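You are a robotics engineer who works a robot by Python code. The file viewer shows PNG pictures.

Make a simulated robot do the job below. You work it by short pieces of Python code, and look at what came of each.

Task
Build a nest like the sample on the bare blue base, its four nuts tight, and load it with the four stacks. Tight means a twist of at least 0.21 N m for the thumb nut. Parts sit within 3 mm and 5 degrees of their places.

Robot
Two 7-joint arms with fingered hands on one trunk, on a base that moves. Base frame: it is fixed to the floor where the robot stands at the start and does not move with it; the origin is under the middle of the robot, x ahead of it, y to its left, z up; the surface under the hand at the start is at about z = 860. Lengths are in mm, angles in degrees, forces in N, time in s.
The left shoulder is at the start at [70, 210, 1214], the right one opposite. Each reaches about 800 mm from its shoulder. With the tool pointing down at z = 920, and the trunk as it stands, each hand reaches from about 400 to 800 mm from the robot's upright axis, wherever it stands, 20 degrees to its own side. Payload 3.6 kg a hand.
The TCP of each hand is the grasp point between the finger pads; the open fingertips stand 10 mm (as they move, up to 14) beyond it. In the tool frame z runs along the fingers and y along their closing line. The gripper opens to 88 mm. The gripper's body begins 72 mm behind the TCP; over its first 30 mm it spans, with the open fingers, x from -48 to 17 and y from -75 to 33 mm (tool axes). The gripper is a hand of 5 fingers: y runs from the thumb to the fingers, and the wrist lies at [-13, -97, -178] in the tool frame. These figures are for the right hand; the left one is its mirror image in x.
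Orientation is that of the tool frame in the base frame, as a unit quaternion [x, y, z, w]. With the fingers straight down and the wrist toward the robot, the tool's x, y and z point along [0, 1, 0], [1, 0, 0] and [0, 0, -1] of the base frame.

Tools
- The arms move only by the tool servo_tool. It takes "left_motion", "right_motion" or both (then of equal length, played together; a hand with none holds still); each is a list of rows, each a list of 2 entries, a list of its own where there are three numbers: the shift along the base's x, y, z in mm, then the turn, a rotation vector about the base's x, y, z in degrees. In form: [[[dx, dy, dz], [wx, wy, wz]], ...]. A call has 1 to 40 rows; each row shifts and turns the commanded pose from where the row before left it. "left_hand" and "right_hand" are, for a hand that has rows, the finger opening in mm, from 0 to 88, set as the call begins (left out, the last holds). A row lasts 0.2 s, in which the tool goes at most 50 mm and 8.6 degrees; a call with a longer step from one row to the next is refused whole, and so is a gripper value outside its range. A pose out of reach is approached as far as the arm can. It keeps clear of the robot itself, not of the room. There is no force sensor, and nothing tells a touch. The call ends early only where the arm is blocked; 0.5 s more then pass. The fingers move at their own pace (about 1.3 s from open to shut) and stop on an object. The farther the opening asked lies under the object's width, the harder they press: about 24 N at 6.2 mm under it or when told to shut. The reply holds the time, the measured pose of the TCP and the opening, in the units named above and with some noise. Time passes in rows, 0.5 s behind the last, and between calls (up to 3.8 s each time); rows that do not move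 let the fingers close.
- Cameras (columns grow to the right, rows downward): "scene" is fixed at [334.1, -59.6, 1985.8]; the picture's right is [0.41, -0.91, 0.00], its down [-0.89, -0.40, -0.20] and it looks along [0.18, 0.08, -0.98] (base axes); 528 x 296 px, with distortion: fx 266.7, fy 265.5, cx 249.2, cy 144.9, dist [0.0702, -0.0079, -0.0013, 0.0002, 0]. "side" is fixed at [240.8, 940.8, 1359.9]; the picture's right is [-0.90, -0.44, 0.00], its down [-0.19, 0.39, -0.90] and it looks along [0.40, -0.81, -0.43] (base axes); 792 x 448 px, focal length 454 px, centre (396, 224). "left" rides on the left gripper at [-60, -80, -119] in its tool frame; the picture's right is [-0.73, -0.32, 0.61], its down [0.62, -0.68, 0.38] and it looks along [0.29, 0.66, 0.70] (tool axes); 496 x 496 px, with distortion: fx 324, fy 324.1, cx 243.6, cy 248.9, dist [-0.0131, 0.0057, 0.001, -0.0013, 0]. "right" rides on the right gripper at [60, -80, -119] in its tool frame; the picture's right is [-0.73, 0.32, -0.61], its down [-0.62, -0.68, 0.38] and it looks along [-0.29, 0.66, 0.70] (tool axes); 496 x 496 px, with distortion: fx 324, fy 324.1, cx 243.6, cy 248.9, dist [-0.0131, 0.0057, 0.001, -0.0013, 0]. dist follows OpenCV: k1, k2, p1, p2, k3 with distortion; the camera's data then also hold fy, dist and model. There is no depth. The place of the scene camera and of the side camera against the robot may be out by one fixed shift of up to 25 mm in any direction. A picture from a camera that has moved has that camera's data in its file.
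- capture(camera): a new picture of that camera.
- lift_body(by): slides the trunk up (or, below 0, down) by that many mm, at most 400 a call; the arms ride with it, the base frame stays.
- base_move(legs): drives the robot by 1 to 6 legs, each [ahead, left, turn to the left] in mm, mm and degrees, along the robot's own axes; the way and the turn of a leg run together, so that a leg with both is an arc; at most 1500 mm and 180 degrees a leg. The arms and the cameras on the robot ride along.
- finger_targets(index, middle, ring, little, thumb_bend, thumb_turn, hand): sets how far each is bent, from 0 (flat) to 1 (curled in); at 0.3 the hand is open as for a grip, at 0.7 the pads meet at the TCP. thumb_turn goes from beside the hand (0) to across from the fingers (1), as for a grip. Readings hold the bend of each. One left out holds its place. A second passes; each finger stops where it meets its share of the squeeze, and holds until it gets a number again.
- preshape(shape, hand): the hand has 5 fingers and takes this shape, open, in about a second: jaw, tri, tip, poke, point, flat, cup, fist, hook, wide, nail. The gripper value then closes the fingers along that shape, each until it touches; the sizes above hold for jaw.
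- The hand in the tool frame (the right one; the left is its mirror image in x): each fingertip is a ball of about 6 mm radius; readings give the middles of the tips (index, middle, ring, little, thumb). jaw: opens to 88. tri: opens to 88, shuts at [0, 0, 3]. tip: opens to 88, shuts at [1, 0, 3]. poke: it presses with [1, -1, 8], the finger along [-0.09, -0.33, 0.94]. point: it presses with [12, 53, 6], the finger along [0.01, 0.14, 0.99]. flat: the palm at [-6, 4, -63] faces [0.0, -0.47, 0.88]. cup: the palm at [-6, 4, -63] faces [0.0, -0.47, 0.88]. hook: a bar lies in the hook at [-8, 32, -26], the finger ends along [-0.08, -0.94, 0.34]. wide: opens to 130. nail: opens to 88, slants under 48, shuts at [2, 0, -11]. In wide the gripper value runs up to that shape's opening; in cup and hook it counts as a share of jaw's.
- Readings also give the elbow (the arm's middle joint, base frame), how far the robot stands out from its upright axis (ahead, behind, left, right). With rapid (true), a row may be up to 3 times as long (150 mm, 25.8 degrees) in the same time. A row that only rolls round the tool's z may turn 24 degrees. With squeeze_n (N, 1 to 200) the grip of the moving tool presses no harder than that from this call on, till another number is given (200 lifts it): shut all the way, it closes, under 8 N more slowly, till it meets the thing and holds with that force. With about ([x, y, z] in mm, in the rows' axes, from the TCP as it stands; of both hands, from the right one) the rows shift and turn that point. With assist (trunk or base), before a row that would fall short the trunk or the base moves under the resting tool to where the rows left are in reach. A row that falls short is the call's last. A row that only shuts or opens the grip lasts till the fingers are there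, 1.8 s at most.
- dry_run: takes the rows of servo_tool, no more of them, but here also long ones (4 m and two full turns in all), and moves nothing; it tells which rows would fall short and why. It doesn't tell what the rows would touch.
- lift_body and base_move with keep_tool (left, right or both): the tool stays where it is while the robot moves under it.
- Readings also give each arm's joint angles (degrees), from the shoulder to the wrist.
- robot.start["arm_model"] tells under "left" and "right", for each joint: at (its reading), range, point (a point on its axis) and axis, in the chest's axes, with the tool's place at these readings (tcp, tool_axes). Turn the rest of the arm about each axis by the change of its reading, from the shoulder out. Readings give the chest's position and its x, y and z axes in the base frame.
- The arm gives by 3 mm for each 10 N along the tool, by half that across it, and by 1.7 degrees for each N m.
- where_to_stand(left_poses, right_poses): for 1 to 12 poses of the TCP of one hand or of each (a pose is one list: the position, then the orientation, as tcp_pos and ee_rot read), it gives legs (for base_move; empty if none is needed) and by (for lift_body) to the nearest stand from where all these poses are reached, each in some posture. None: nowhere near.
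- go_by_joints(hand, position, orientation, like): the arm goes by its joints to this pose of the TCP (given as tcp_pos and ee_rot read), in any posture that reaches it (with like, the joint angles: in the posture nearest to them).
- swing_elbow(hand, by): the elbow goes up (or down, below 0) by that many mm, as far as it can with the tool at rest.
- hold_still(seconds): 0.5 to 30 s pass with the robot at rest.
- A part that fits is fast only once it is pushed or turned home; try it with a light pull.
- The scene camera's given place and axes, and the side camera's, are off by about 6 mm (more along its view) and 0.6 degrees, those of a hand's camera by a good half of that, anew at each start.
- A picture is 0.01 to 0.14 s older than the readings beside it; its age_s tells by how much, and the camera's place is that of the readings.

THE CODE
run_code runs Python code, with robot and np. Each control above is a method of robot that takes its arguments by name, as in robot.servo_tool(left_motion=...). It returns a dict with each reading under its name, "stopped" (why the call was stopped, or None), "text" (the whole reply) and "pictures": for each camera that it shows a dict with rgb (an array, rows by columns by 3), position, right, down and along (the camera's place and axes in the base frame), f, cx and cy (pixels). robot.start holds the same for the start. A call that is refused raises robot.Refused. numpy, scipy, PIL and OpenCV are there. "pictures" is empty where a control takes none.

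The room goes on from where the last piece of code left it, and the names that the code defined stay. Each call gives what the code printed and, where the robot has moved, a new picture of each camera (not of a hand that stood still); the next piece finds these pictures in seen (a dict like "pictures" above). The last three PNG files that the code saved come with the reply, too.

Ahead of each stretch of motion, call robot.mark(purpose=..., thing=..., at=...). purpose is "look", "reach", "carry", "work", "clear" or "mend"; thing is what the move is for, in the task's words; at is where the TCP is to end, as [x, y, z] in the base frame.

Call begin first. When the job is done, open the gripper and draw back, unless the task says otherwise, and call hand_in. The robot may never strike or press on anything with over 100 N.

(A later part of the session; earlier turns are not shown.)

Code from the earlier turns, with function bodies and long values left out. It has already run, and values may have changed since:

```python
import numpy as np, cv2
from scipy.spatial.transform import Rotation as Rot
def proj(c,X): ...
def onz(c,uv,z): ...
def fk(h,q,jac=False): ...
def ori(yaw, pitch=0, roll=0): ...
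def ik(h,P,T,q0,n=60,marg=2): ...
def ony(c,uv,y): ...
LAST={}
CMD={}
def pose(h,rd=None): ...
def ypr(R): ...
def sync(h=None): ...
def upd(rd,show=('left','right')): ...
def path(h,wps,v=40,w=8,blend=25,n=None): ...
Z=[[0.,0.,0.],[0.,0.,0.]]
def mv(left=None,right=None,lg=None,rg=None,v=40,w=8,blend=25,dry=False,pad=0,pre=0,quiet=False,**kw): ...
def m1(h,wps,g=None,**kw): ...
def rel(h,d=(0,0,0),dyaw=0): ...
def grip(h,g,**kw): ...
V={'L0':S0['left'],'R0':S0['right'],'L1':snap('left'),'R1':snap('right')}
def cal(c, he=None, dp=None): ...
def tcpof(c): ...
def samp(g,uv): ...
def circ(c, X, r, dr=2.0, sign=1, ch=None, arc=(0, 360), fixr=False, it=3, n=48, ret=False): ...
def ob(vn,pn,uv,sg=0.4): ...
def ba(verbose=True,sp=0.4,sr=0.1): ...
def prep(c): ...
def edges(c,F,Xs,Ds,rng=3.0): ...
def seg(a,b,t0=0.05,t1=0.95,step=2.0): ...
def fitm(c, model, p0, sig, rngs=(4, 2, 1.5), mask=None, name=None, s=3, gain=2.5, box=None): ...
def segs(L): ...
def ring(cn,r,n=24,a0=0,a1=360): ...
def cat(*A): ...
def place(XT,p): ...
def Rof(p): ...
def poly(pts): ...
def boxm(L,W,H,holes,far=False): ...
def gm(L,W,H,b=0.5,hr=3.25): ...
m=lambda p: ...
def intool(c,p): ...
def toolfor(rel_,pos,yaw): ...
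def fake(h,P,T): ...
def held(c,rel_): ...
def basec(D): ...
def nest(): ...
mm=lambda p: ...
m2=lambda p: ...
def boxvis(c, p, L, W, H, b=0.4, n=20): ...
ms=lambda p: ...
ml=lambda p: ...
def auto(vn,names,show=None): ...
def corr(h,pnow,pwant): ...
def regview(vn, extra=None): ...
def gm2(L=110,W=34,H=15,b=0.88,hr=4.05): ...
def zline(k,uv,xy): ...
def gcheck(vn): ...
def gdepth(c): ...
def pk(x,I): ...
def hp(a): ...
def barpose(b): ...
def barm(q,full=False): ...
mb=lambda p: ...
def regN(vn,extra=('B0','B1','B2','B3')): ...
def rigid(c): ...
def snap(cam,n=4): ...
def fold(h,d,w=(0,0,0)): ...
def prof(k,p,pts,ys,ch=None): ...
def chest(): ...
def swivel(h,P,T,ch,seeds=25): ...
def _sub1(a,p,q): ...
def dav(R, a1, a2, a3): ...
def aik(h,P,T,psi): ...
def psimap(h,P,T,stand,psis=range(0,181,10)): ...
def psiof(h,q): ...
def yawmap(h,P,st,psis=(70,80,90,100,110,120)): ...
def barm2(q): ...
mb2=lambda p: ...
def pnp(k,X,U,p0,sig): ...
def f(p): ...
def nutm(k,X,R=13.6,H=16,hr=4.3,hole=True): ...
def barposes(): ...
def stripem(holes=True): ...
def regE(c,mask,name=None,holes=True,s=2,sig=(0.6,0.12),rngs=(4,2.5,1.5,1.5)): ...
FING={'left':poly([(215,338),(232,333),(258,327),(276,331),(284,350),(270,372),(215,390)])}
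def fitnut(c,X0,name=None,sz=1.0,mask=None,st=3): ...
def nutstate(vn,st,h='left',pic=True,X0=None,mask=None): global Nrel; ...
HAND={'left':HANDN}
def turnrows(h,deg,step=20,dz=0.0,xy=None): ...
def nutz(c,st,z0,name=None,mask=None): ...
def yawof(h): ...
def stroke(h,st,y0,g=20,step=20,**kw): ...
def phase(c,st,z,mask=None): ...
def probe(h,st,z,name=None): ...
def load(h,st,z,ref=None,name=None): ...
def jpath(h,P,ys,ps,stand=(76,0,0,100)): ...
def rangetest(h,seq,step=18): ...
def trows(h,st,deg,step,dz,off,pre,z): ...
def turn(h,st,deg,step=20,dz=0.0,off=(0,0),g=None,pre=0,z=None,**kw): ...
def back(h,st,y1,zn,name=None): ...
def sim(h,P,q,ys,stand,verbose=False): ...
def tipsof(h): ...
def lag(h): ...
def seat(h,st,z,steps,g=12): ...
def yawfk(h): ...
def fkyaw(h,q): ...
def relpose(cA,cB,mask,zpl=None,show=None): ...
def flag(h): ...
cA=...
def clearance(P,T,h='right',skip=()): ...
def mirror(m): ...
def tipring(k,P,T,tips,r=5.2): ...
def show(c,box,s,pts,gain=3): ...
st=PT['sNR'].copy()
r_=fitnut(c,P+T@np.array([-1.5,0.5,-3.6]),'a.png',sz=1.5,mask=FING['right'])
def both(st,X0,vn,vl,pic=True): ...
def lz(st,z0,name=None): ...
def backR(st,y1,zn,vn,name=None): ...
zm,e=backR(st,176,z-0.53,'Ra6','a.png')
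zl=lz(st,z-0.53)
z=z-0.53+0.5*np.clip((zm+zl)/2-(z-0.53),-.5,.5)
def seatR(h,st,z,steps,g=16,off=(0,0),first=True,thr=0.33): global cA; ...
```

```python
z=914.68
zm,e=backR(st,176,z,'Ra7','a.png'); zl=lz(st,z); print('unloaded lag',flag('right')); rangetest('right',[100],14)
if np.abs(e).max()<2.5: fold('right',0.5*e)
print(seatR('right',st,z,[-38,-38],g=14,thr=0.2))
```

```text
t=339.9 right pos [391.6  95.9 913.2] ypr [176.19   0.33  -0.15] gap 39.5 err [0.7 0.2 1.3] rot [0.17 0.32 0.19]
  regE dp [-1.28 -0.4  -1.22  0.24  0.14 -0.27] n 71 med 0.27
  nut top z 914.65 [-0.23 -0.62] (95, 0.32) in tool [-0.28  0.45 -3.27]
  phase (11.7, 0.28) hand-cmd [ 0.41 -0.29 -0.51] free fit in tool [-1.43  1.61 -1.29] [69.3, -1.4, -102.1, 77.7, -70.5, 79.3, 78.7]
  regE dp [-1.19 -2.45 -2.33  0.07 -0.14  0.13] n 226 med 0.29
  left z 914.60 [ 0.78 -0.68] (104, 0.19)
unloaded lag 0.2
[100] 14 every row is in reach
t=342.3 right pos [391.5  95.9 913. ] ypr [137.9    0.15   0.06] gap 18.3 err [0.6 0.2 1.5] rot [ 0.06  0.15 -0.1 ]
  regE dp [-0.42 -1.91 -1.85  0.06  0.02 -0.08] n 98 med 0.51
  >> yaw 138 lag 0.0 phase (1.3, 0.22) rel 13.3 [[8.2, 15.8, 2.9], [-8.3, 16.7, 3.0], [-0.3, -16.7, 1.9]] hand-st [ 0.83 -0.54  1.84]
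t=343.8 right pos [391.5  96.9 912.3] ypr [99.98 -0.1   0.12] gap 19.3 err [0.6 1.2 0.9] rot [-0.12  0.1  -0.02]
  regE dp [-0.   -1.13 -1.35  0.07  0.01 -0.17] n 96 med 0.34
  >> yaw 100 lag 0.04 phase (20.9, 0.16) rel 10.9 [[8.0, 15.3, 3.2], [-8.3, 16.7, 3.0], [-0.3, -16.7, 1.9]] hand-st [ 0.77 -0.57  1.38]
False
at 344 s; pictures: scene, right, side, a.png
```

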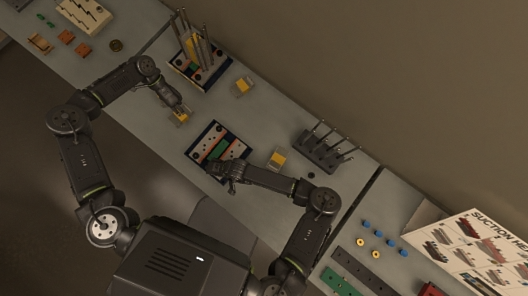

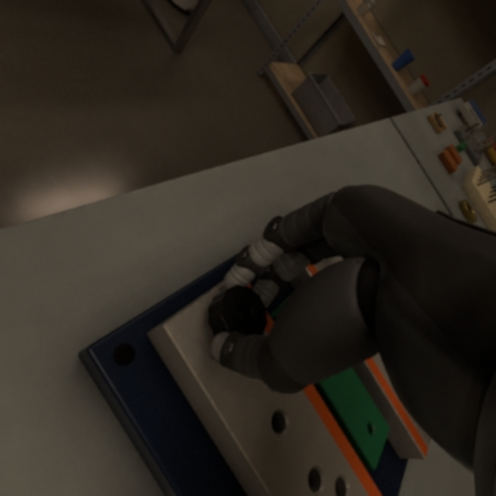

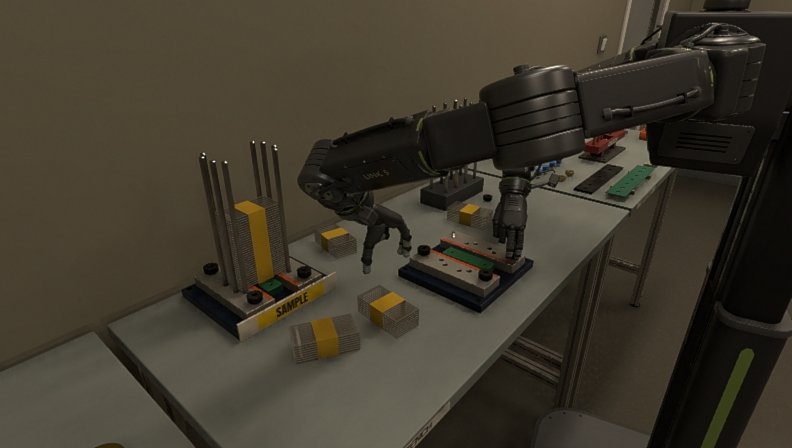

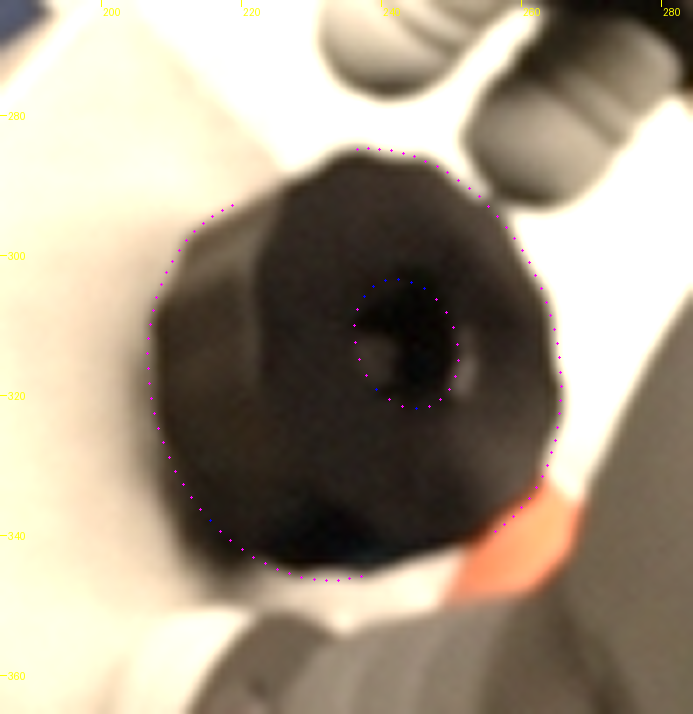

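```python
z=914.42
zm,e=backR(st,174,z,'Ra8','a.png'); zl=lz(st,z); print('unloaded lag',flag('right')); rangetest('right',[100],14)
if np.abs(e).max()<2.5: fold('right',0.5*e*[1,1,0])
print(seatR('right',st,z,[-25,-25,-25],g=14,thr=0.25))
```

```text
t=346.6 right pos [390.1  96.6 912.7] ypr [174.     0.25  -0.07] gap 40.1 err [-0.8  0.9  1.1] rot [ 0.09  0.24 -0.  ]
  regE dp [ 0.51 -2.54 -1.35  0.29  0.1  -0.19] n 70 med 0.27
  nut top z 914.45 [-0.2  -0.41] (103, 0.43) in tool [ 0.87 -0.91 -3.14]
  phase (19.6, 0.29) hand-cmd [-0.82  0.99 -0.3 ] free fit in tool [-0.5   0.7  -0.57] [72.0, -1.6, -105.6, 78.6, -67.0, 75.3, 80.0]
  regE dp [-1.1  -1.63 -1.36  0.18 -0.1   0.11] n 224 med 0.25
  left z 914.45 [ 0.61 -0.53] (104, 0.11)
unloaded lag -0.02
[100] 14 every row is in reach
t=348.8 right pos [391.4  97.2 912.3] ypr [149.08   0.26  -0.01] gap 18.6 err [0.5 1.5 0.8] rot [0.14 0.21 0.08]
  regE dp [-0.1   1.15  3.09  0.07  0.05 -0.14] n 44 med 0.57
  >> yaw 149 lag 0.12 phase (16.8, 0.49) rel 17.8 [[7.3, 15.0, 3.1], [-7.4, 16.3, 2.8], [-2.0, -17.1, 2.4]] hand-st [0.42 4.15 6.6 ]
t=350.0 right pos [391.6  97.2 912.2] ypr [124.19   0.07   0.22] gap 19.3 err [0.7 1.5 0.8] rot [-0.07  0.22  0.19]
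  regE dp [ 0.43 -1.59 -1.22  0.15 -0.06 -0.22] n 113 med 0.46
  >> yaw 124 lag 0.2 phase (0.9, 0.24) rel 26.9 [[7.3, 15.0, 3.1], [-8.6, 15.0, 1.9], [-1.1, -16.3, 1.7]] hand-st [ 0.91 -0.4   1.87]
t=351.2 right pos [391.2  97.3 912.5] ypr [99.06 -0.1   0.24] gap 19.0 err [0.3 1.6 1.1] rot [-0.13  0.22  0.06]
  regE dp [-0.08 -1.45 -2.23 -0.03  0.04 -0.13] n 92 med 0.27
  >> yaw 99 lag -0.0 phase (10.9, 0.17) rel 1.9 [[7.3, 15.0, 3.1], [-7.2, 15.9, 3.2], [0.2, -15.7, 1.6]] hand-st [ 0.62 -0.16  1.8 ]
False
at 351 s; pictures: scene, side, a.png
```

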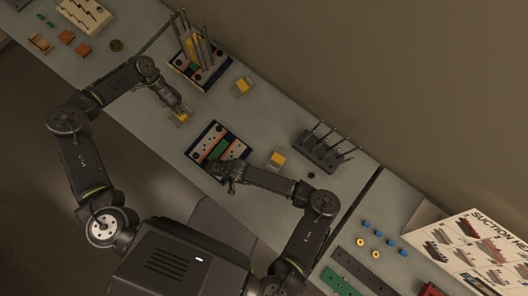

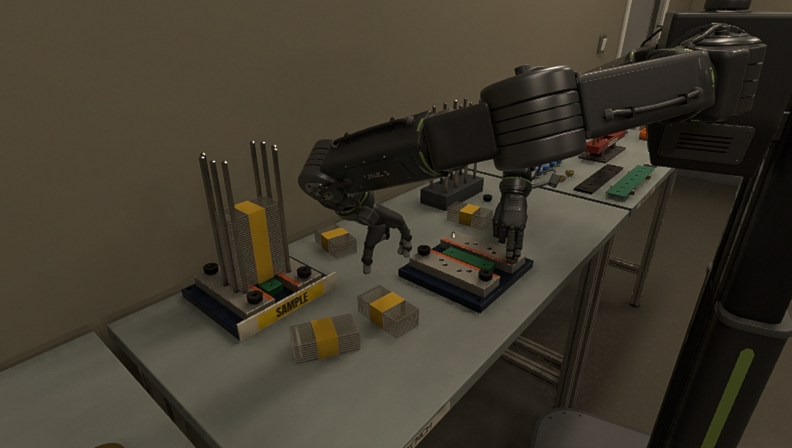

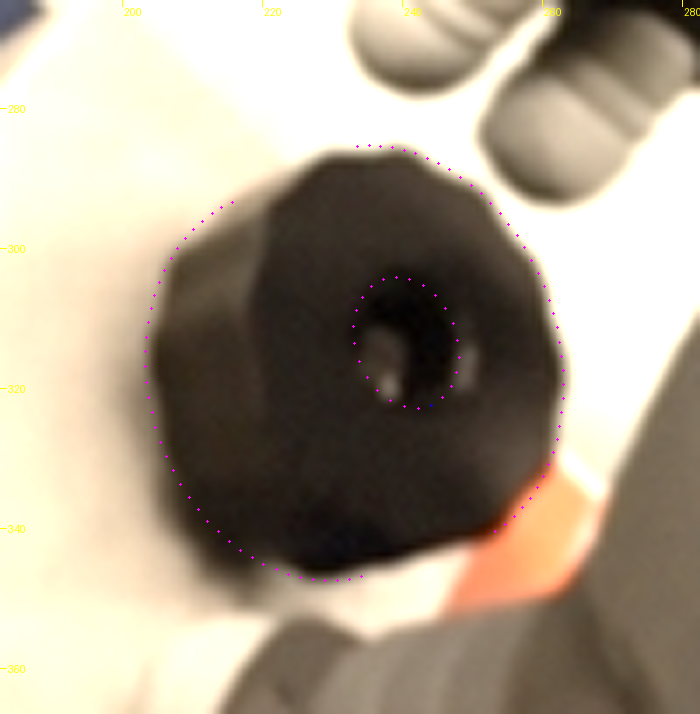

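```python
z=914.2
zm,e=backR(st,174,z+0.2,'Ra9','a.png'); zl=lz(st,z,'b.png'); print('unloaded lag',flag('right')); rangetest('right',[100],14)
if np.abs(e).max()<2.5: fold('right',0.4*e*[1,1,0])
print(seatR('right',st,z,[-36,-20,-20],g=14,thr=0.3))
```

```text
t=354.2 right pos [390.4  95.7 912.8] ypr [174.     0.07   0.25] gap 40.7 err [-0.5  0.   1.2] rot [-0.24  0.09 -0.  ]
  regE dp [-0.28 -1.07 -0.58  0.31  0.12 -0.27] n 71 med 0.31
  nut top z 914.20 [-0.17 -0.37] (95, 0.39) in tool [-0.58 -0.39 -2.46]
  phase (9.8, 0.28) hand-cmd [-0.46 -0.52  0.14] free fit in tool [-1.57  0.8  -0.63] [72.0, -1.4, -105.5, 78.8, -67.2, 75.4, 80.0]
  regE dp [-0.74 -1.09 -0.57  0.13 -0.07  0.12] n 225 med 0.21
  left z 914.30 [ 0.59 -0.52] (104, 0.2)
unloaded lag 0.06
[100] 14 every row is in reach
t=356.7 right pos [390.4  95.8 913.6] ypr [137.9    0.15   0.06] gap 20.3 err [-0.5  0.1  2.1] rot [ 0.06  0.15 -0.1 ]
  regE dp [ 0.62 -1.63 -0.66  0.15 -0.01  0.07] n 98 med 0.52
  >> yaw 138 lag -0.06 phase (15.6, 0.23) rel 27.6 [[8.4, 15.5, 3.4], [-7.1, 17.4, 2.4], [-2.4, -16.6, 2.2]] hand-st [-0.1  -1.25  2.11]
t=358.1 right pos [390.4  96.2 913.7] ypr [118.02   0.28   0.17] gap 19.0 err [-0.5  0.5  2.3] rot [0.17 0.28 0.02]
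  regE dp [-0.25 -2.24 -0.86  0.12 -0.16 -0.29] n 99 med 0.31
  >> yaw 118 lag 0.05 phase (3.8, 0.22) rel 5.8 [[8.4, 15.5, 3.4], [-7.7, 15.8, 2.7], [-2.3, -16.3, 2.7]] hand-st [ 0.04 -1.18  2.58]
t=359.2 right pos [391.2  96.8 913.2] ypr [98.49  0.23 -0.02] gap 18.9 err [0.3 1.1 1.9] rot [0.23 0.02 0.49]
  regE dp [-1.17 -1.36 -2.27 -0.06  0.01 -0.16] n 95 med 0.34
  >> yaw 98 lag 0.34 phase (21.4, 0.18) rel 13.4 [[8.3, 13.7, 1.6], [-7.7, 15.8, 2.7], [-4.3, -17.2, 1.1]] hand-st [-0.34  0.    2.3 ]
True
at 359 s; pictures: scene, side, a.png, b.png
```

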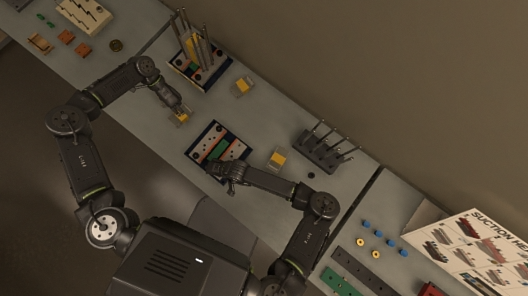

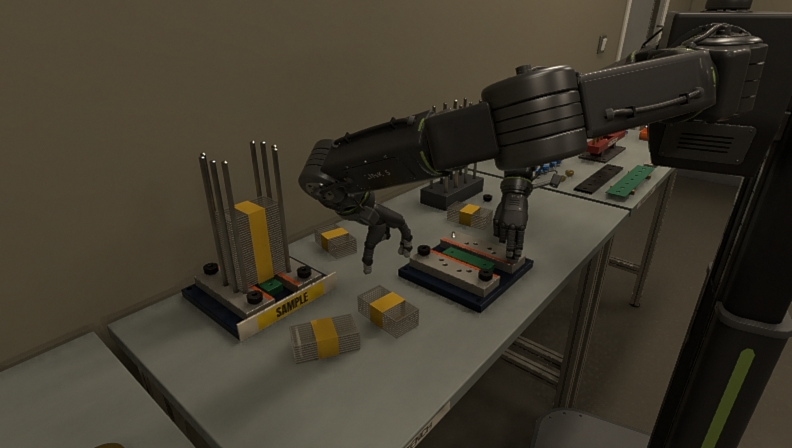

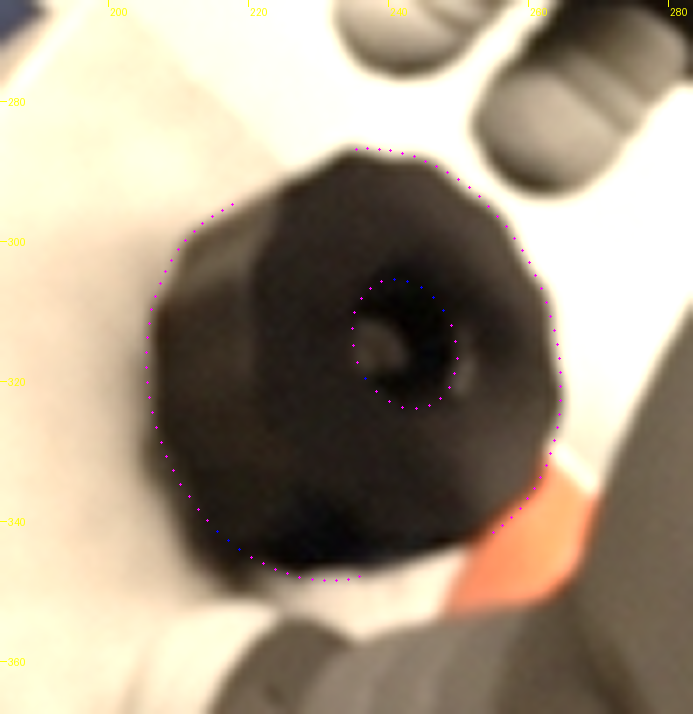

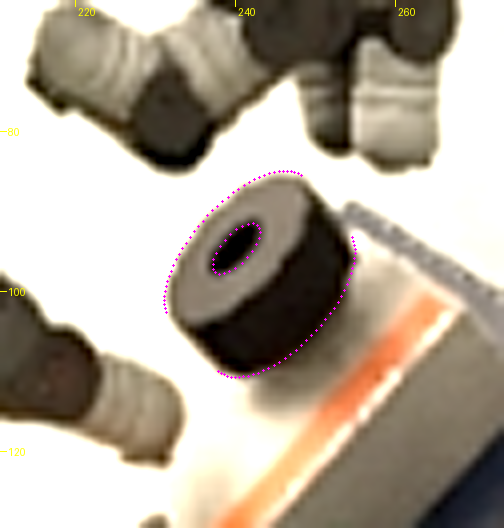

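```python
o=np.array([-1.5,0.5,0])
turn('right',st,168-yawof('right'),step=22,g=40,pre=2,z=911.0,off=o[:2])
c=snap('right',8); regE(c,HAND['right'],sig=(1.5,0.25),rngs=(5,3,2,1.5)); zz=nutz(c,st,914.1,'a.png'); print('phase',phase(c,st,zz),'lag',flag('right'),'hand-cmd',tcpof(c)[0]-CMD['right'][0])
print(seatR('right',st,914.1,[-14,-13,-13],g=12,off=o[:2],thr=0.62))
```

```text
t=362.2 right pos [392.1  95.2 911.9] ypr [168.07   0.16   0.02] gap 40.7 err [1.  1.1 0.9] rot [0.02 0.16 0.07]
  regE dp [-0.14 -2.31 -1.43  0.14  0.17 -0.09] n 75 med 0.3
  nut top z 914.35 [-0.19 -0.5 ] (104, 0.38) in tool [-1.61  0.83 -1.37]
phase (22.2, 0.27) lag 0.02 hand-cmd [ 0.29 -0.18  1.98]
t=364.2 right pos [391.9  94.2 912.3] ypr [154.42  -0.04   0.16] gap 17.5 err [1.2 0.1 1.3] rot [-0.16  0.04  0.42]
  regE dp [ 0.16 -1.15 -1.55  0.26  0.03  0.17] n 85 med 0.51
  >> yaw 154 lag 0.44 phase (26.5, 0.18) rel 22.5 [[7.2, 13.5, 3.1], [-6.7, 17.0, 2.7], [-3.9, -15.9, 2.1]] hand-st [ 0.33 -3.08  2.29]
t=365.2 right pos [389.3  92.9 913.9] ypr [141.59   0.15   0.05] gap 17.7 err [-1.1 -1.3  3. ] rot [0.05 0.15 0.59]
  regE dp [-0.73 -2.93 -1.13  0.04  0.06 -0.03] n 94 med 0.53
  >> yaw 141 lag 0.64 phase (21.7, 0.26) rel 0.7 [[8.4, 12.4, 2.4], [-6.0, 16.7, 3.3], [0.1, -16.1, 2.3]] hand-st [-1.6  -4.1   2.61]
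True
at 365 s; pictures: scene, right, side, a.png
```

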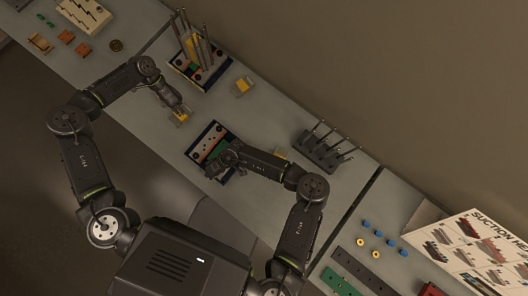

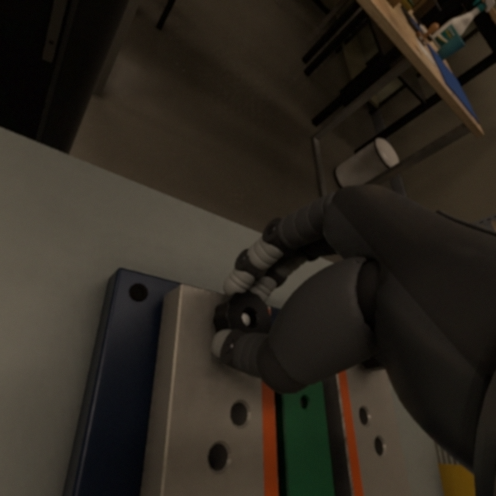

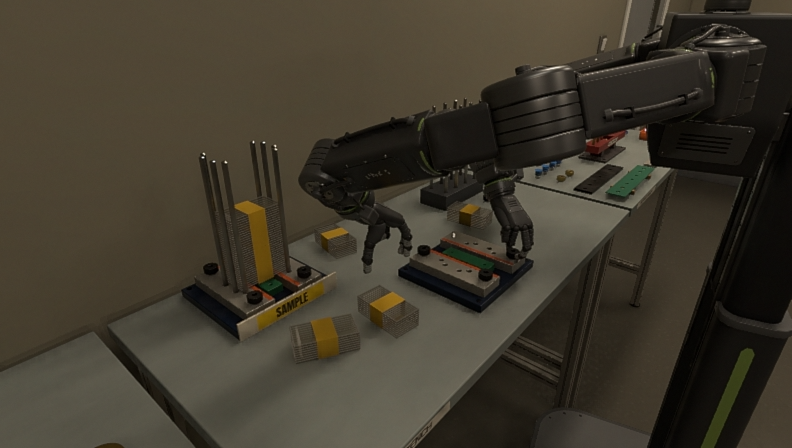

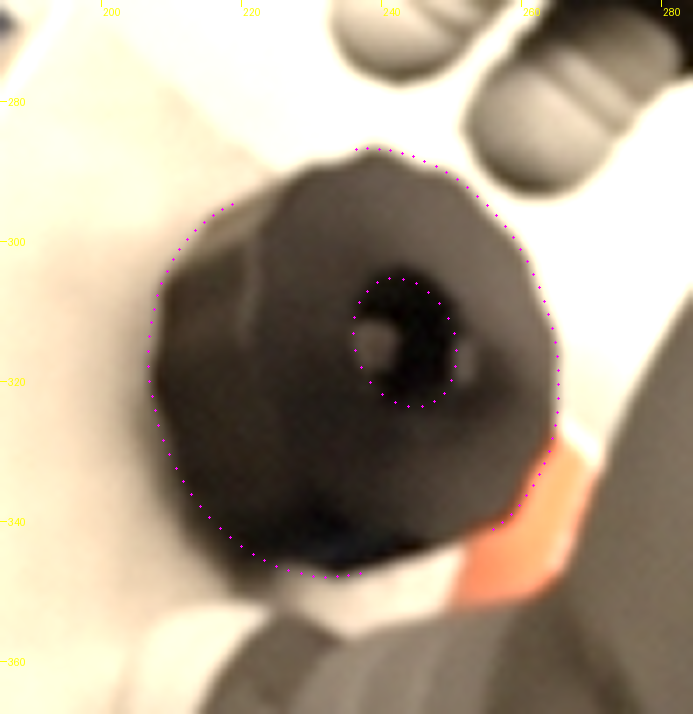

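```python
robot.mark(purpose='clear',thing='near-right thumb nut',at=[float(st[0]),float(st[1]),911.0])
rd=grip('right',44); print(tipsof('right'),'FK lag',flag('right'))
cB=snap('right',8); regE(cB,HAND['right'],sig=(1.5,0.25),rngs=(5,3,2,1.5)); zz=nutz(cB,st,914.2,'a.png'); print(phase(cB,st,zz))
y=relpose(cA,cB,HAND['right']); F=-np.r_[y[:2],0]/0.15; r=(tcpof(cA)[0]-st)/1000; print('tau',-y[5]/1.7, -y[5]/1.7+r[0]*F[1]-r[1]*F[0])
```

```text
t=366.9 right pos [391.4  94.6 912.9] ypr [140.93  -0.     0.  ] gap 43.9 err [1.  0.4 2. ] rot [ 0.    0.   -0.07]
 tips [[6.8, 27.7, 2.5], [-6.9, 27.9, 3.4], [-21.4, -5.8, -47.3], [-30.9, -7.3, -52.6], [0.0, -29.3, 1.9]]
[[6.8, 27.7, 2.5], [-6.9, 27.9, 3.4], [0.0, -29.3, 1.9]] FK lag 0.01
  regE dp [ 0.06 -0.98 -0.4   0.12 -0.01 -0.08] n 94 med 0.52
  nut top z 914.05 [-0.65 -1.62] (104, 0.41) in tool [-1.57  1.15 -2.23]
(22.6, 0.28)
B-A [ 1.05  0.7  -0.17 -0.02 -0.1  -0.67] sd [0.04 0.11 0.09 0.02 0.03 0.01] n 96 med 0.097
tau 0.3920908952328261 0.37068052121683015
at 367 s; pictures: scene, right, side, a.png
```

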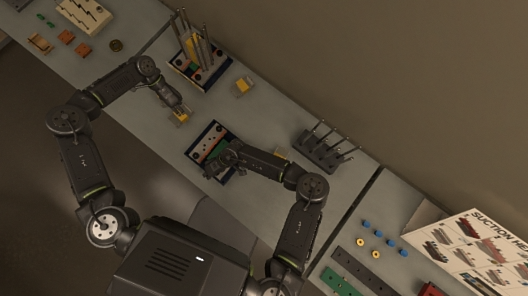

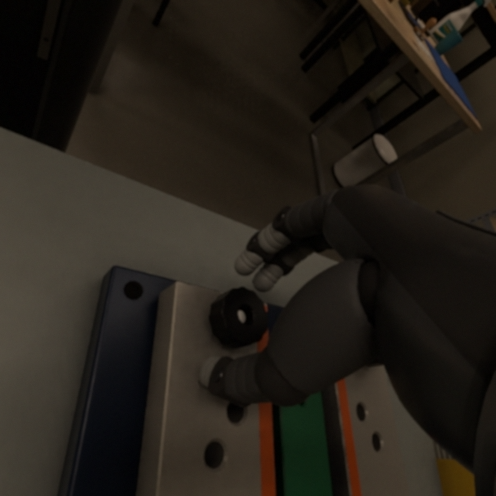

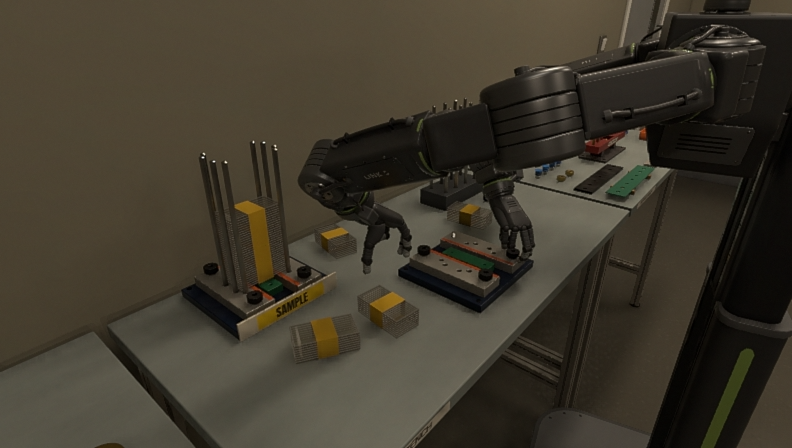

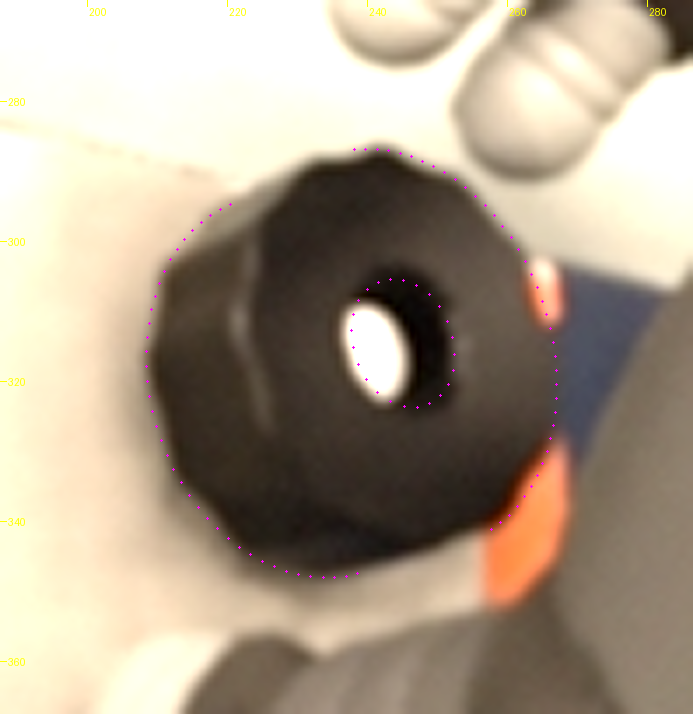

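```python
rd=LAST['rd']; ch=np.array(rd['chest position']); qn=np.array(rd['right_joint angles'],float); print(ch,qn,psiof('right',qn))
O=np.array([76,0,ch[2]]); stn=(76,0,0,ch[2]-1214)
Pu=np.array([391,95,965.]); q0,e,_=ik('right',Pu-O,ori(141),qn,n=40,marg=0.5); print(q0.round())
for yw in (45,70):
  for ps in (90,105):
    Pt=np.array([546,-268,945.]); o=[x for x in aik('right',Pt-O,ori(yw),ps) if x[1][5]<0 and x[1][1]<95]; q1=o[0][1]; print(yw,ps,q1.round())
    for s in np.linspace(0,1,9):
        P,T=fk('right',q0+(q1-q0)*s); P=P+O; print('   ',P.round(),ypr(T).round(),round(clearance(P,T)))
```

```text
[  79.6    2.3 1287.9] [  72.7    9.2 -106.2   92.3  -72.4   53.9  110.4] 91.0392787018763
[  78.   10. -103.   97.  -70.   57.  114.]
45 90 [ 43.  70. -64. 107.  78. -40. -14.]
    [391.  95. 965.] [141.   0.  -0.] 214
    [ 396.  125. 1007.] [131.  22.  -8.] 170
    [ 443.  132. 1050.] [112.  39. -13.] 125
    [ 516.  105. 1074.] [ 90.  49. -13.] 86
    [ 586.   44. 1069.] [ 70.  49. -10.] 60
    [ 630.  -40. 1039.] [54. 41. -8.] 23
    [ 636. -130.  997.] [45. 28. -7.] -13
    [ 604. -209.  962.] [42. 13. -5.] -25
    [ 546. -268.  945.] [45. -0.  0.] 0
45 105 [  78.   70. -107.  107.   84.  -28.  -10.]
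    [391.  95. 965.] [141.   0.  -0.] 214
    [399. 101. 992.] [133.  17.  -5.] 163
    [ 436.  101. 1022.] [119.  29. -10.] 115
    [ 496.   79. 1041.] [100.  37. -12.] 76
    [ 559.   30. 1042.] [ 82.  39. -12.] 53
    [ 606.  -43. 1025.] [ 66.  34. -11.] 31
    [ 621. -129.  996.] [ 54.  24. -10.] -6
    [ 598. -209.  966.] [47. 12. -7.] -18
    [ 546. -268.  945.] [45.  0.  0.] 0
70 90 [ 51.  66. -70.  96. 103. -50. -55.]
    [391.  95. 965.] [141.   0.  -0.] 214
    [ 405.  131. 1011.] [131.  23. -11.] 166
    [ 470.  139. 1056.] [110.  40. -19.] 118
    [ 559.  104. 1075.] [ 85.  48. -21.] 72
    [ 636.   28. 1059.] [ 65.  45. -21.] 38
    [ 672.  -69. 1017.] [ 55.  32. -21.] -1
    [ 659. -161.  971.] [ 54.  16. -19.] -35
    [ 609. -228.  943.] [ 60.   3. -11.] -30
    [ 546. -268.  945.] [70. -0. -0.] -3
70 105 [  78.   66. -105.   96.  117.  -40.  -60.]
    [391.  95. 965.] [141.   0.  -0.] 214
    [404. 113. 999.] [133.  19.  -9.] 161
    [ 461.  117. 1034.] [116.  33. -17.] 110
    [ 542.   88. 1050.] [ 94.  39. -22.] 64
    [ 618.   19. 1040.] [ 75.  37. -24.] 33
    [ 658.  -74. 1008.] [ 64.  26. -24.] 0
    [ 650. -166.  971.] [ 62.  12. -21.] -30
    [ 606. -233.  946.] [ 64.   1. -12.] -29
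    [ 546. -268.  945.] [70. -0.  0.] -3
at 367 s; pictures: none, as the robot has not moved
```

```python
def rowsfor(P,T,wps,v=45,w=8.4):
    rows=[]
    for (Q,R,*o) in wps:
        rv=np.degrees(Rot.from_matrix(R@T.T).as_rotvec()); d=np.array(Q,float)-P
        n=o[0] if o else int(max(1,np.ceil(np.linalg.norm(d)/v),np.ceil(np.linalg.norm(rv)/w)))
        rows+=[[[float(x) for x in d/n],[float(x) for x in rv/n]]]*n; P=np.array(Q,float);T=R
    return rows
def dr(h,wps,**kw):
    rows=rowsfor(*CMD[h],wps,**kw); t=robot.dry_run(**{h+'_motion':rows})['text'].split('\n')[0]; return len(rows),t[:170]
up=(np.array([391,95,950.]),ori(141)); N2=np.array([546,-268,925.]); FR=np.array([534,59,930.])
print(dr('right',[up,(N2,ori(76)),(N2,ori(0),4)]))
print(dr('right',[up,(up[0],ori(76),3),(N2,ori(76)),(N2,ori(0),4)]))
print(dr('right',[up,(N2,ori(76)),(FR,ori(140)),(FR,ori(-5),7)]))
print(dr('right',[up,(N2,ori(76)),(FR,ori(140)),(FR,ori(70),4)]))
for ps in (80,90,100,110,120,130):
    for y in (141,120,100):
        o=[x for x in aik('right',up[0]-O,ori(y),ps) if x[1][1]<95]; print(ps,y,[x[1].round().tolist() for x in o][:1],o[0][2].round() if o else '')
print(LAST['rd']['right_elbow'])
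```

```text
(14, 'right hand would fall short: row 14 (row 14: joint 5, 6, 7 at its end (1 is at the shoulder); short by 3.0 mm and 6.0 degrees; another posture of the arm reaches the last')
(17, 'every row is in reach')
(25, 'every row is in reach')
(22, 'every row is in reach')
80 141 [[68.0, 11.0, -95.0, 95.0, 101.0, -64.0, -65.0]] [ 351. -242. -116.]
80 120 [[67.0, 17.0, -95.0, 104.0, 88.0, -53.0, -39.0]] [ 345. -271. -119.]
80 100 [[66.0, 20.0, -97.0, 112.0, 69.0, -48.0, -8.0]] [ 339. -288. -121.]
90 141 [[75.0, 10.0, -103.0, 95.0, 108.0, -57.0, -67.0]] [ 363. -236.  -84.]
90 120 [[75.0, 16.0, -104.0, 104.0, 94.0, -45.0, -39.0]] [ 359. -265.  -84.]
90 100 [[75.0, 19.0, -106.0, 112.0, 71.0, -40.0, -4.0]] [ 355. -281.  -85.]
100 141 [[82.0, 8.0, -111.0, 95.0, 117.0, -50.0, -70.0]] [ 371. -226.  -51.]
100 120 [[83.0, 13.0, -112.0, 104.0, 102.0, -37.0, -41.0]] [ 368. -253.  -49.]
100 100 [[83.0, 16.0, -114.0, 112.0, 73.0, -32.0, 1.0]] [ 366. -268.  -48.]
110 141 [[89.0, 5.0, -119.0, 95.0, 128.0, -44.0, -76.0]] [ 375. -212.  -19.]
110 120 [[90.0, 10.0, -120.0, 104.0, 111.0, -30.0, -45.0]] [ 374. -237.  -16.]
110 100 [[90.0, 12.0, -121.0, 112.0, 73.0, -24.0, 6.0]] [ 373. -250.  -13.]
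120 141 [[95.0, 1.0, -126.0, 95.0, 140.0, -38.0, -84.0]] [ 375. -193.   10.]
120 120 [[96.0, 6.0, -127.0, 104.0, 124.0, -23.0, -54.0]] [ 375. -216.   16.]
120 100 [[97.0, 7.0, -128.0, 112.0, 72.0, -16.0, 14.0]] [ 375. -227.   20.]
130 141 [[100.0, -3.0, -133.0, 95.0, -25.0, 34.0, 85.0]] [ 371. -171.   37.]
130 120 [[102.0, 1.0, -134.0, 104.0, 147.0, -17.0, -71.0]] [ 372. -192.   45.]
130 100 [[103.0, 2.0, -135.0, 112.0, 61.0, -8.0, 30.0]] [ 371. -200.   50.]
[435.7, -230.5, 1186.7]
at 367 s; pictures: scene, side
```

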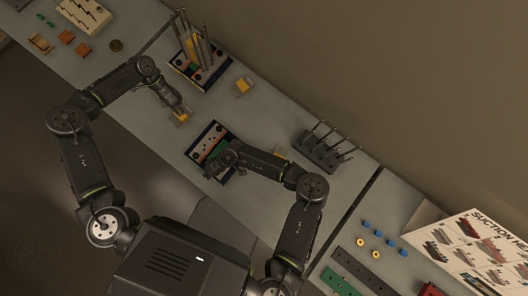

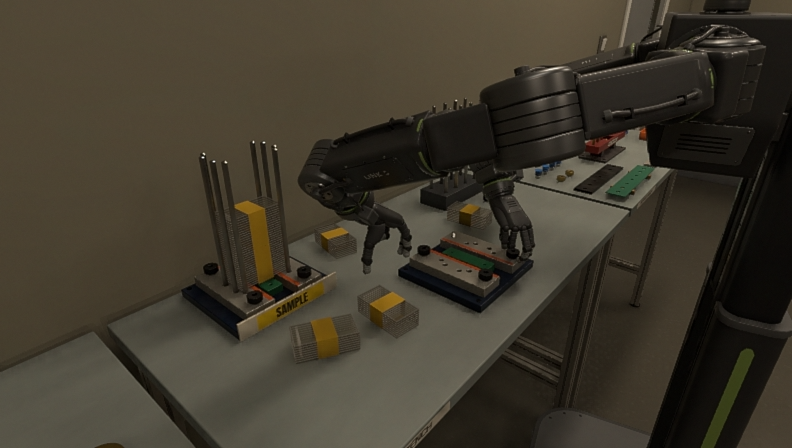

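```python
fold('right',[0.7,1.2,1.0]); fold('right',[0,0,0])
P0=CMD['right'][0]; print(P0)
N2=np.array([545.5,-268.0,922.])
wp=[(np.r_[P0[:2],925],ori(141),1),(np.r_[P0[:2]+[0,-3],945],ori(130),1),(np.r_[P0[:2]+[10,-35],955],ori(75),3),(np.array([505,-225,950.]),ori(75)),(np.array([535,-263,938.]),ori(75),2),(N2,ori(75),2)]
print(dr('right',wp+[(N2,ori(0),4)])); print(dr('right',wp+[(N2-[0,0,49],ori(75),4)]))
wp2=[(np.r_[P0[:2],925],ori(141),1),(np.r_[P0[:2]+[0,-3],945],ori(141),1),(np.r_[P0[:2]+[5,-15],955],ori(75),3)]+wp[3:]
print(dr('right',wp2+[(N2,ori(0),4)]))
```

```text
[391.07  95.4  911.91]
(20, 'every row is in reach')
(20, 'every row is in reach')
(21, 'every row is in reach')
at 367 s; pictures: scene, side
```

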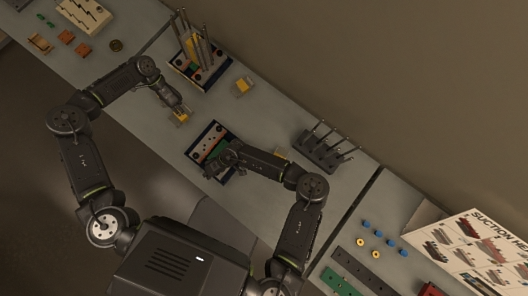

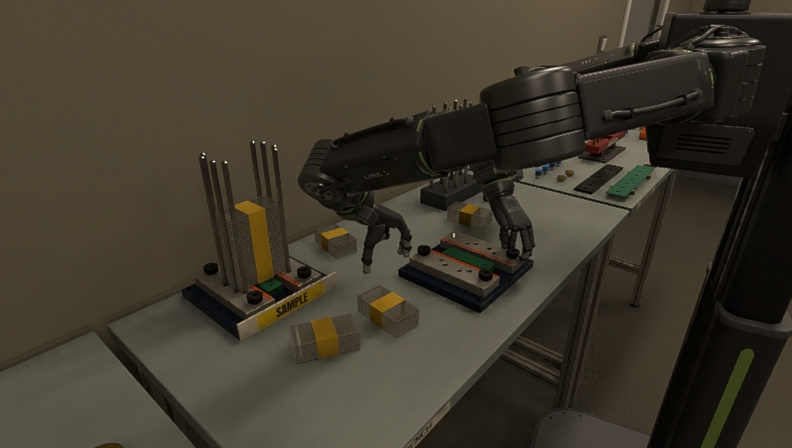

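```python
def go(h,wps,g=None,pre=0,pad=0,v=45,w=8.4,**kw):
    rows=[Z]*pre+rowsfor(*CMD[h],wps,v=v,w=w)+[Z]*pad
    t=robot.dry_run(**{h+'_motion':rows})['text']
    if not t.startswith('every row'): raise RuntimeError(t)
    a={h+'_motion':rows}
    if g is not None: a[h+'_hand']=float(g)
    rd=robot.servo_tool(**a,**kw); CMD[h]=(np.array(wps[-1][0],float),wps[-1][1]); upd(rd,[h])
    x=[l for l in rd['text'].split('\n') if not l.startswith(('time','left_','right_','trunk','robot x','stands','chest','left joints','right joints'))]
    if x or rd.get('stopped'): print(x,rd.get('stopped'),rd[h+'_joint angles']); raise RuntimeError('fell short')
    return rd
robot.mark(purpose='reach',thing='fourth thumb nut',at=[545.5,-268,873])
rd=go('right',wp); print(rd['right_joint angles'],psiof('right',rd['right_joint angles']),rd['right_elbow'])
V['R10']=c=snap('right',8); k=cal(c); P,T=tcpof(c)
r_=fitnut(c,np.array([546,-268,876.2]),'a.png',sz=0.3,mask=FING['right']); print(r_[0],r_[2],'hand-cmd',P-CMD['right'][0])
```

```text
Traceback (most recent call last):
  File "code144", line 12, in <module>
    rd=go('right',wp); print(rd['right_joint angles'],psiof('right',rd['right_joint angles']),rd['right_elbow'])
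  File "code144", line 7, in go
    rd=robot.servo_tool(**a,**kw); CMD[h]=(np.array(wps[-1][0],float),wps[-1][1]); upd(rd,[h])
Refused: row 2 steps farther than a row can; nothing moved
at 367 s; pictures: scene, side
```

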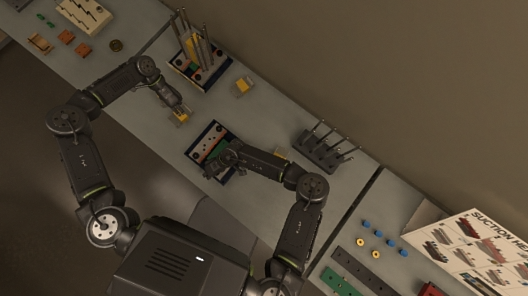

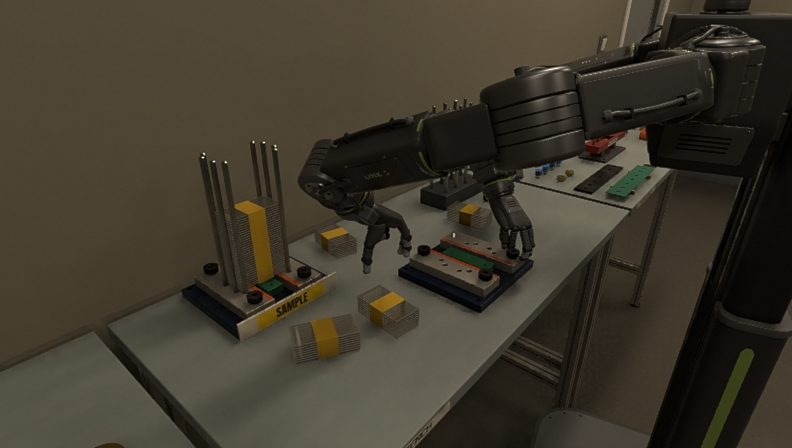

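```python
tail=[(np.array([505,-225,950.]),ori(75)),(np.array([535,-263,938.]),ori(75),2),(N2,ori(75),2)]
cands={}
for nm,dxy in (('a',(5,-20)),('b',(20,-70)),('c',(40,-130)),('d',(70,-200))):
    cands[nm]=[(np.r_[P0[:2],925],ori(141),1),(np.r_[P0[:2]+[0,-3],945],ori(133),1),(np.r_[P0[:2]+dxy,955],ori(75),7)]+tail
    print(nm,dr('right',cands[nm]+[(N2,ori(0),4)]))
```

```text
a (25, 'every row is in reach')
b (23, 'every row is in reach')
c (22, 'every row is in reach')
d (20, 'right hand would fall short: row 20 (row 20: joint 5, 6, 7 at its end (1 is at the shoulder); short by 1.0 mm and 6.0 degrees; another posture of the arm reaches the last')
at 367 s; pictures: scene, side
```

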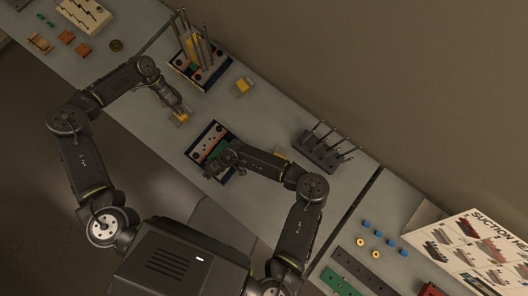

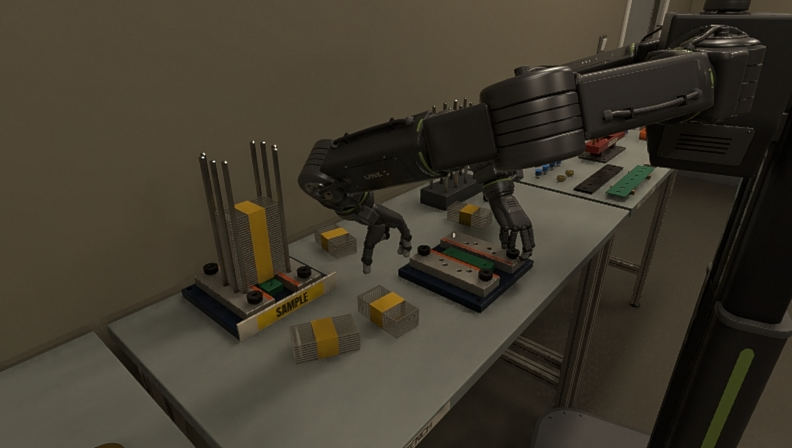

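```python
rd=go('right',cands['b']); print(rd['right_joint angles'],psiof('right',rd['right_joint angles']),rd['right_elbow'])
V['R10']=c=snap('right',8); k=cal(c); P,T=tcpof(c)
r_=fitnut(c,np.array([546,-268,876.2]),'a.png',sz=0.3,mask=FING['right']); print(r_[0],r_[2],'hand-cmd',P-CMD['right'][0])
```

```text
t=371.9 right pos [ 546.  -268.8  923.5] ypr [75.18 -0.16  0.33] gap 43.9 err [ 0.5 -0.8  1.5] rot [-0.07  0.36  0.18]
[25.9, 54.0, -34.1, 92.5, -90.5, 68.1, 119.7] 68.08948833964186 [251.6, -448.9, 1125.5]
[ 546.89 -265.92  874.92   -0.     -1.7    -2.04] (104, 0.3) hand-cmd [ 1.39 -0.25  1.4 ]
at 372 s; pictures: scene, right, side, a.png
```

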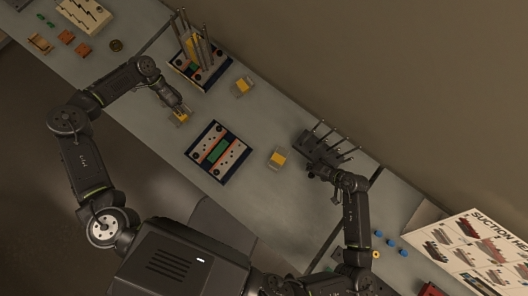

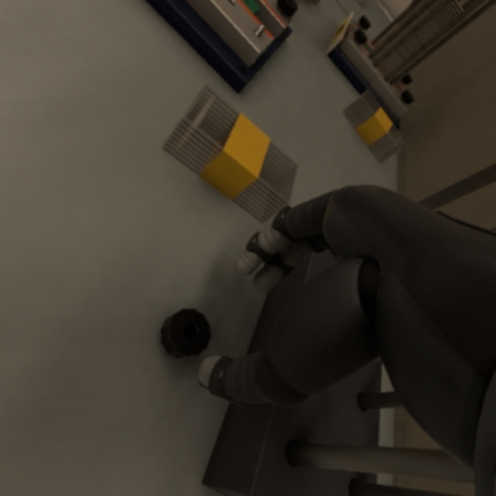

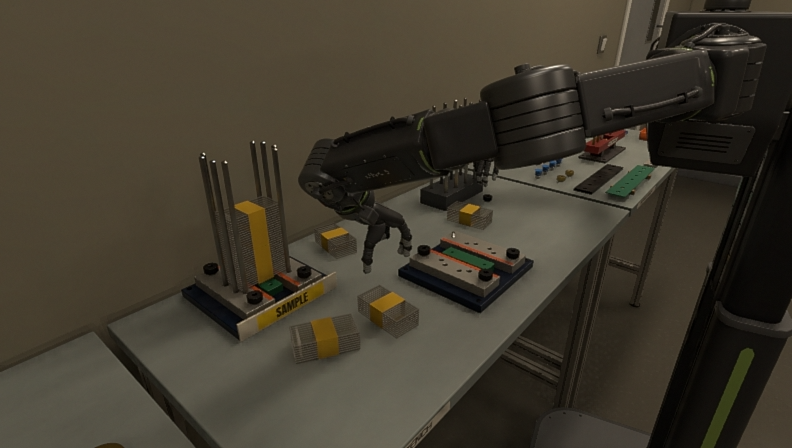

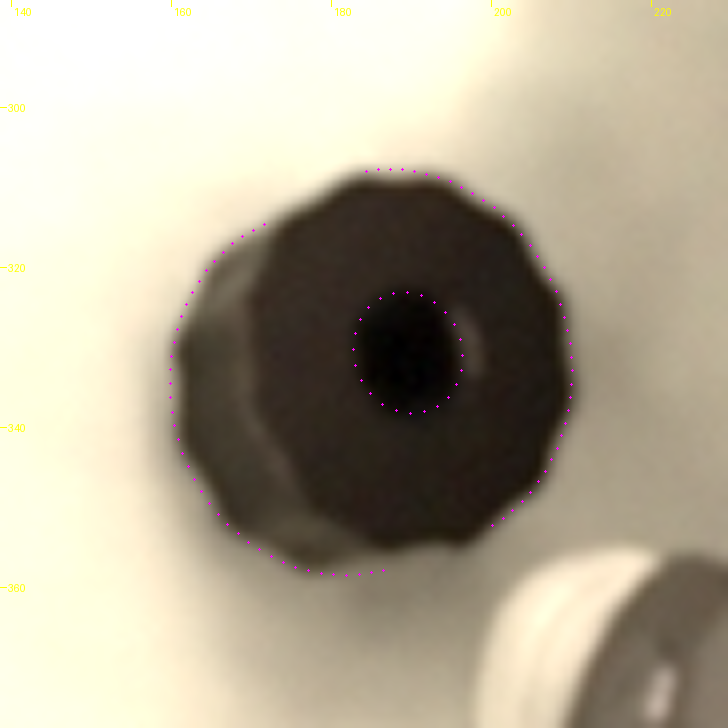

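```python
Xn=onz(k,proj(k,r_[0][:3]),876.2); print(Xn); fold('right',P-CMD['right'][0])
rd=go('right',[(np.r_[Xn[:2],893],ori(75),2),(np.r_[Xn[:2],873.0],ori(75),3)])
V['R11']=c=snap('right',8); k=cal(c); P,T=tcpof(c)
r_=fitnut(c,Xn,'a.png',sz=0.3,mask=FING['right']); X=onz(k,proj(k,r_[0][:3]),876.2); print(X,r_[2],'in tool',intool(c,np.r_[X,0,0,0])[0],'hand-cmd',P-CMD['right'][0])
```

```text
[ 546.29 -266.38  876.2 ]
t=373.3 right pos [ 546.  -266.4  872.7] ypr [75.18 -0.03  0.23] gap 43.9 err [-0.3 -0.  -0.3] rot [0.03 0.23 0.18]
[ 546.55 -266.85  876.2 ] (100, 0.32) in tool [-1.41  0.68 -2.39] hand-cmd [-1.28 -0.77  0.81]
at 373 s; pictures: scene, right, side, a.png
```

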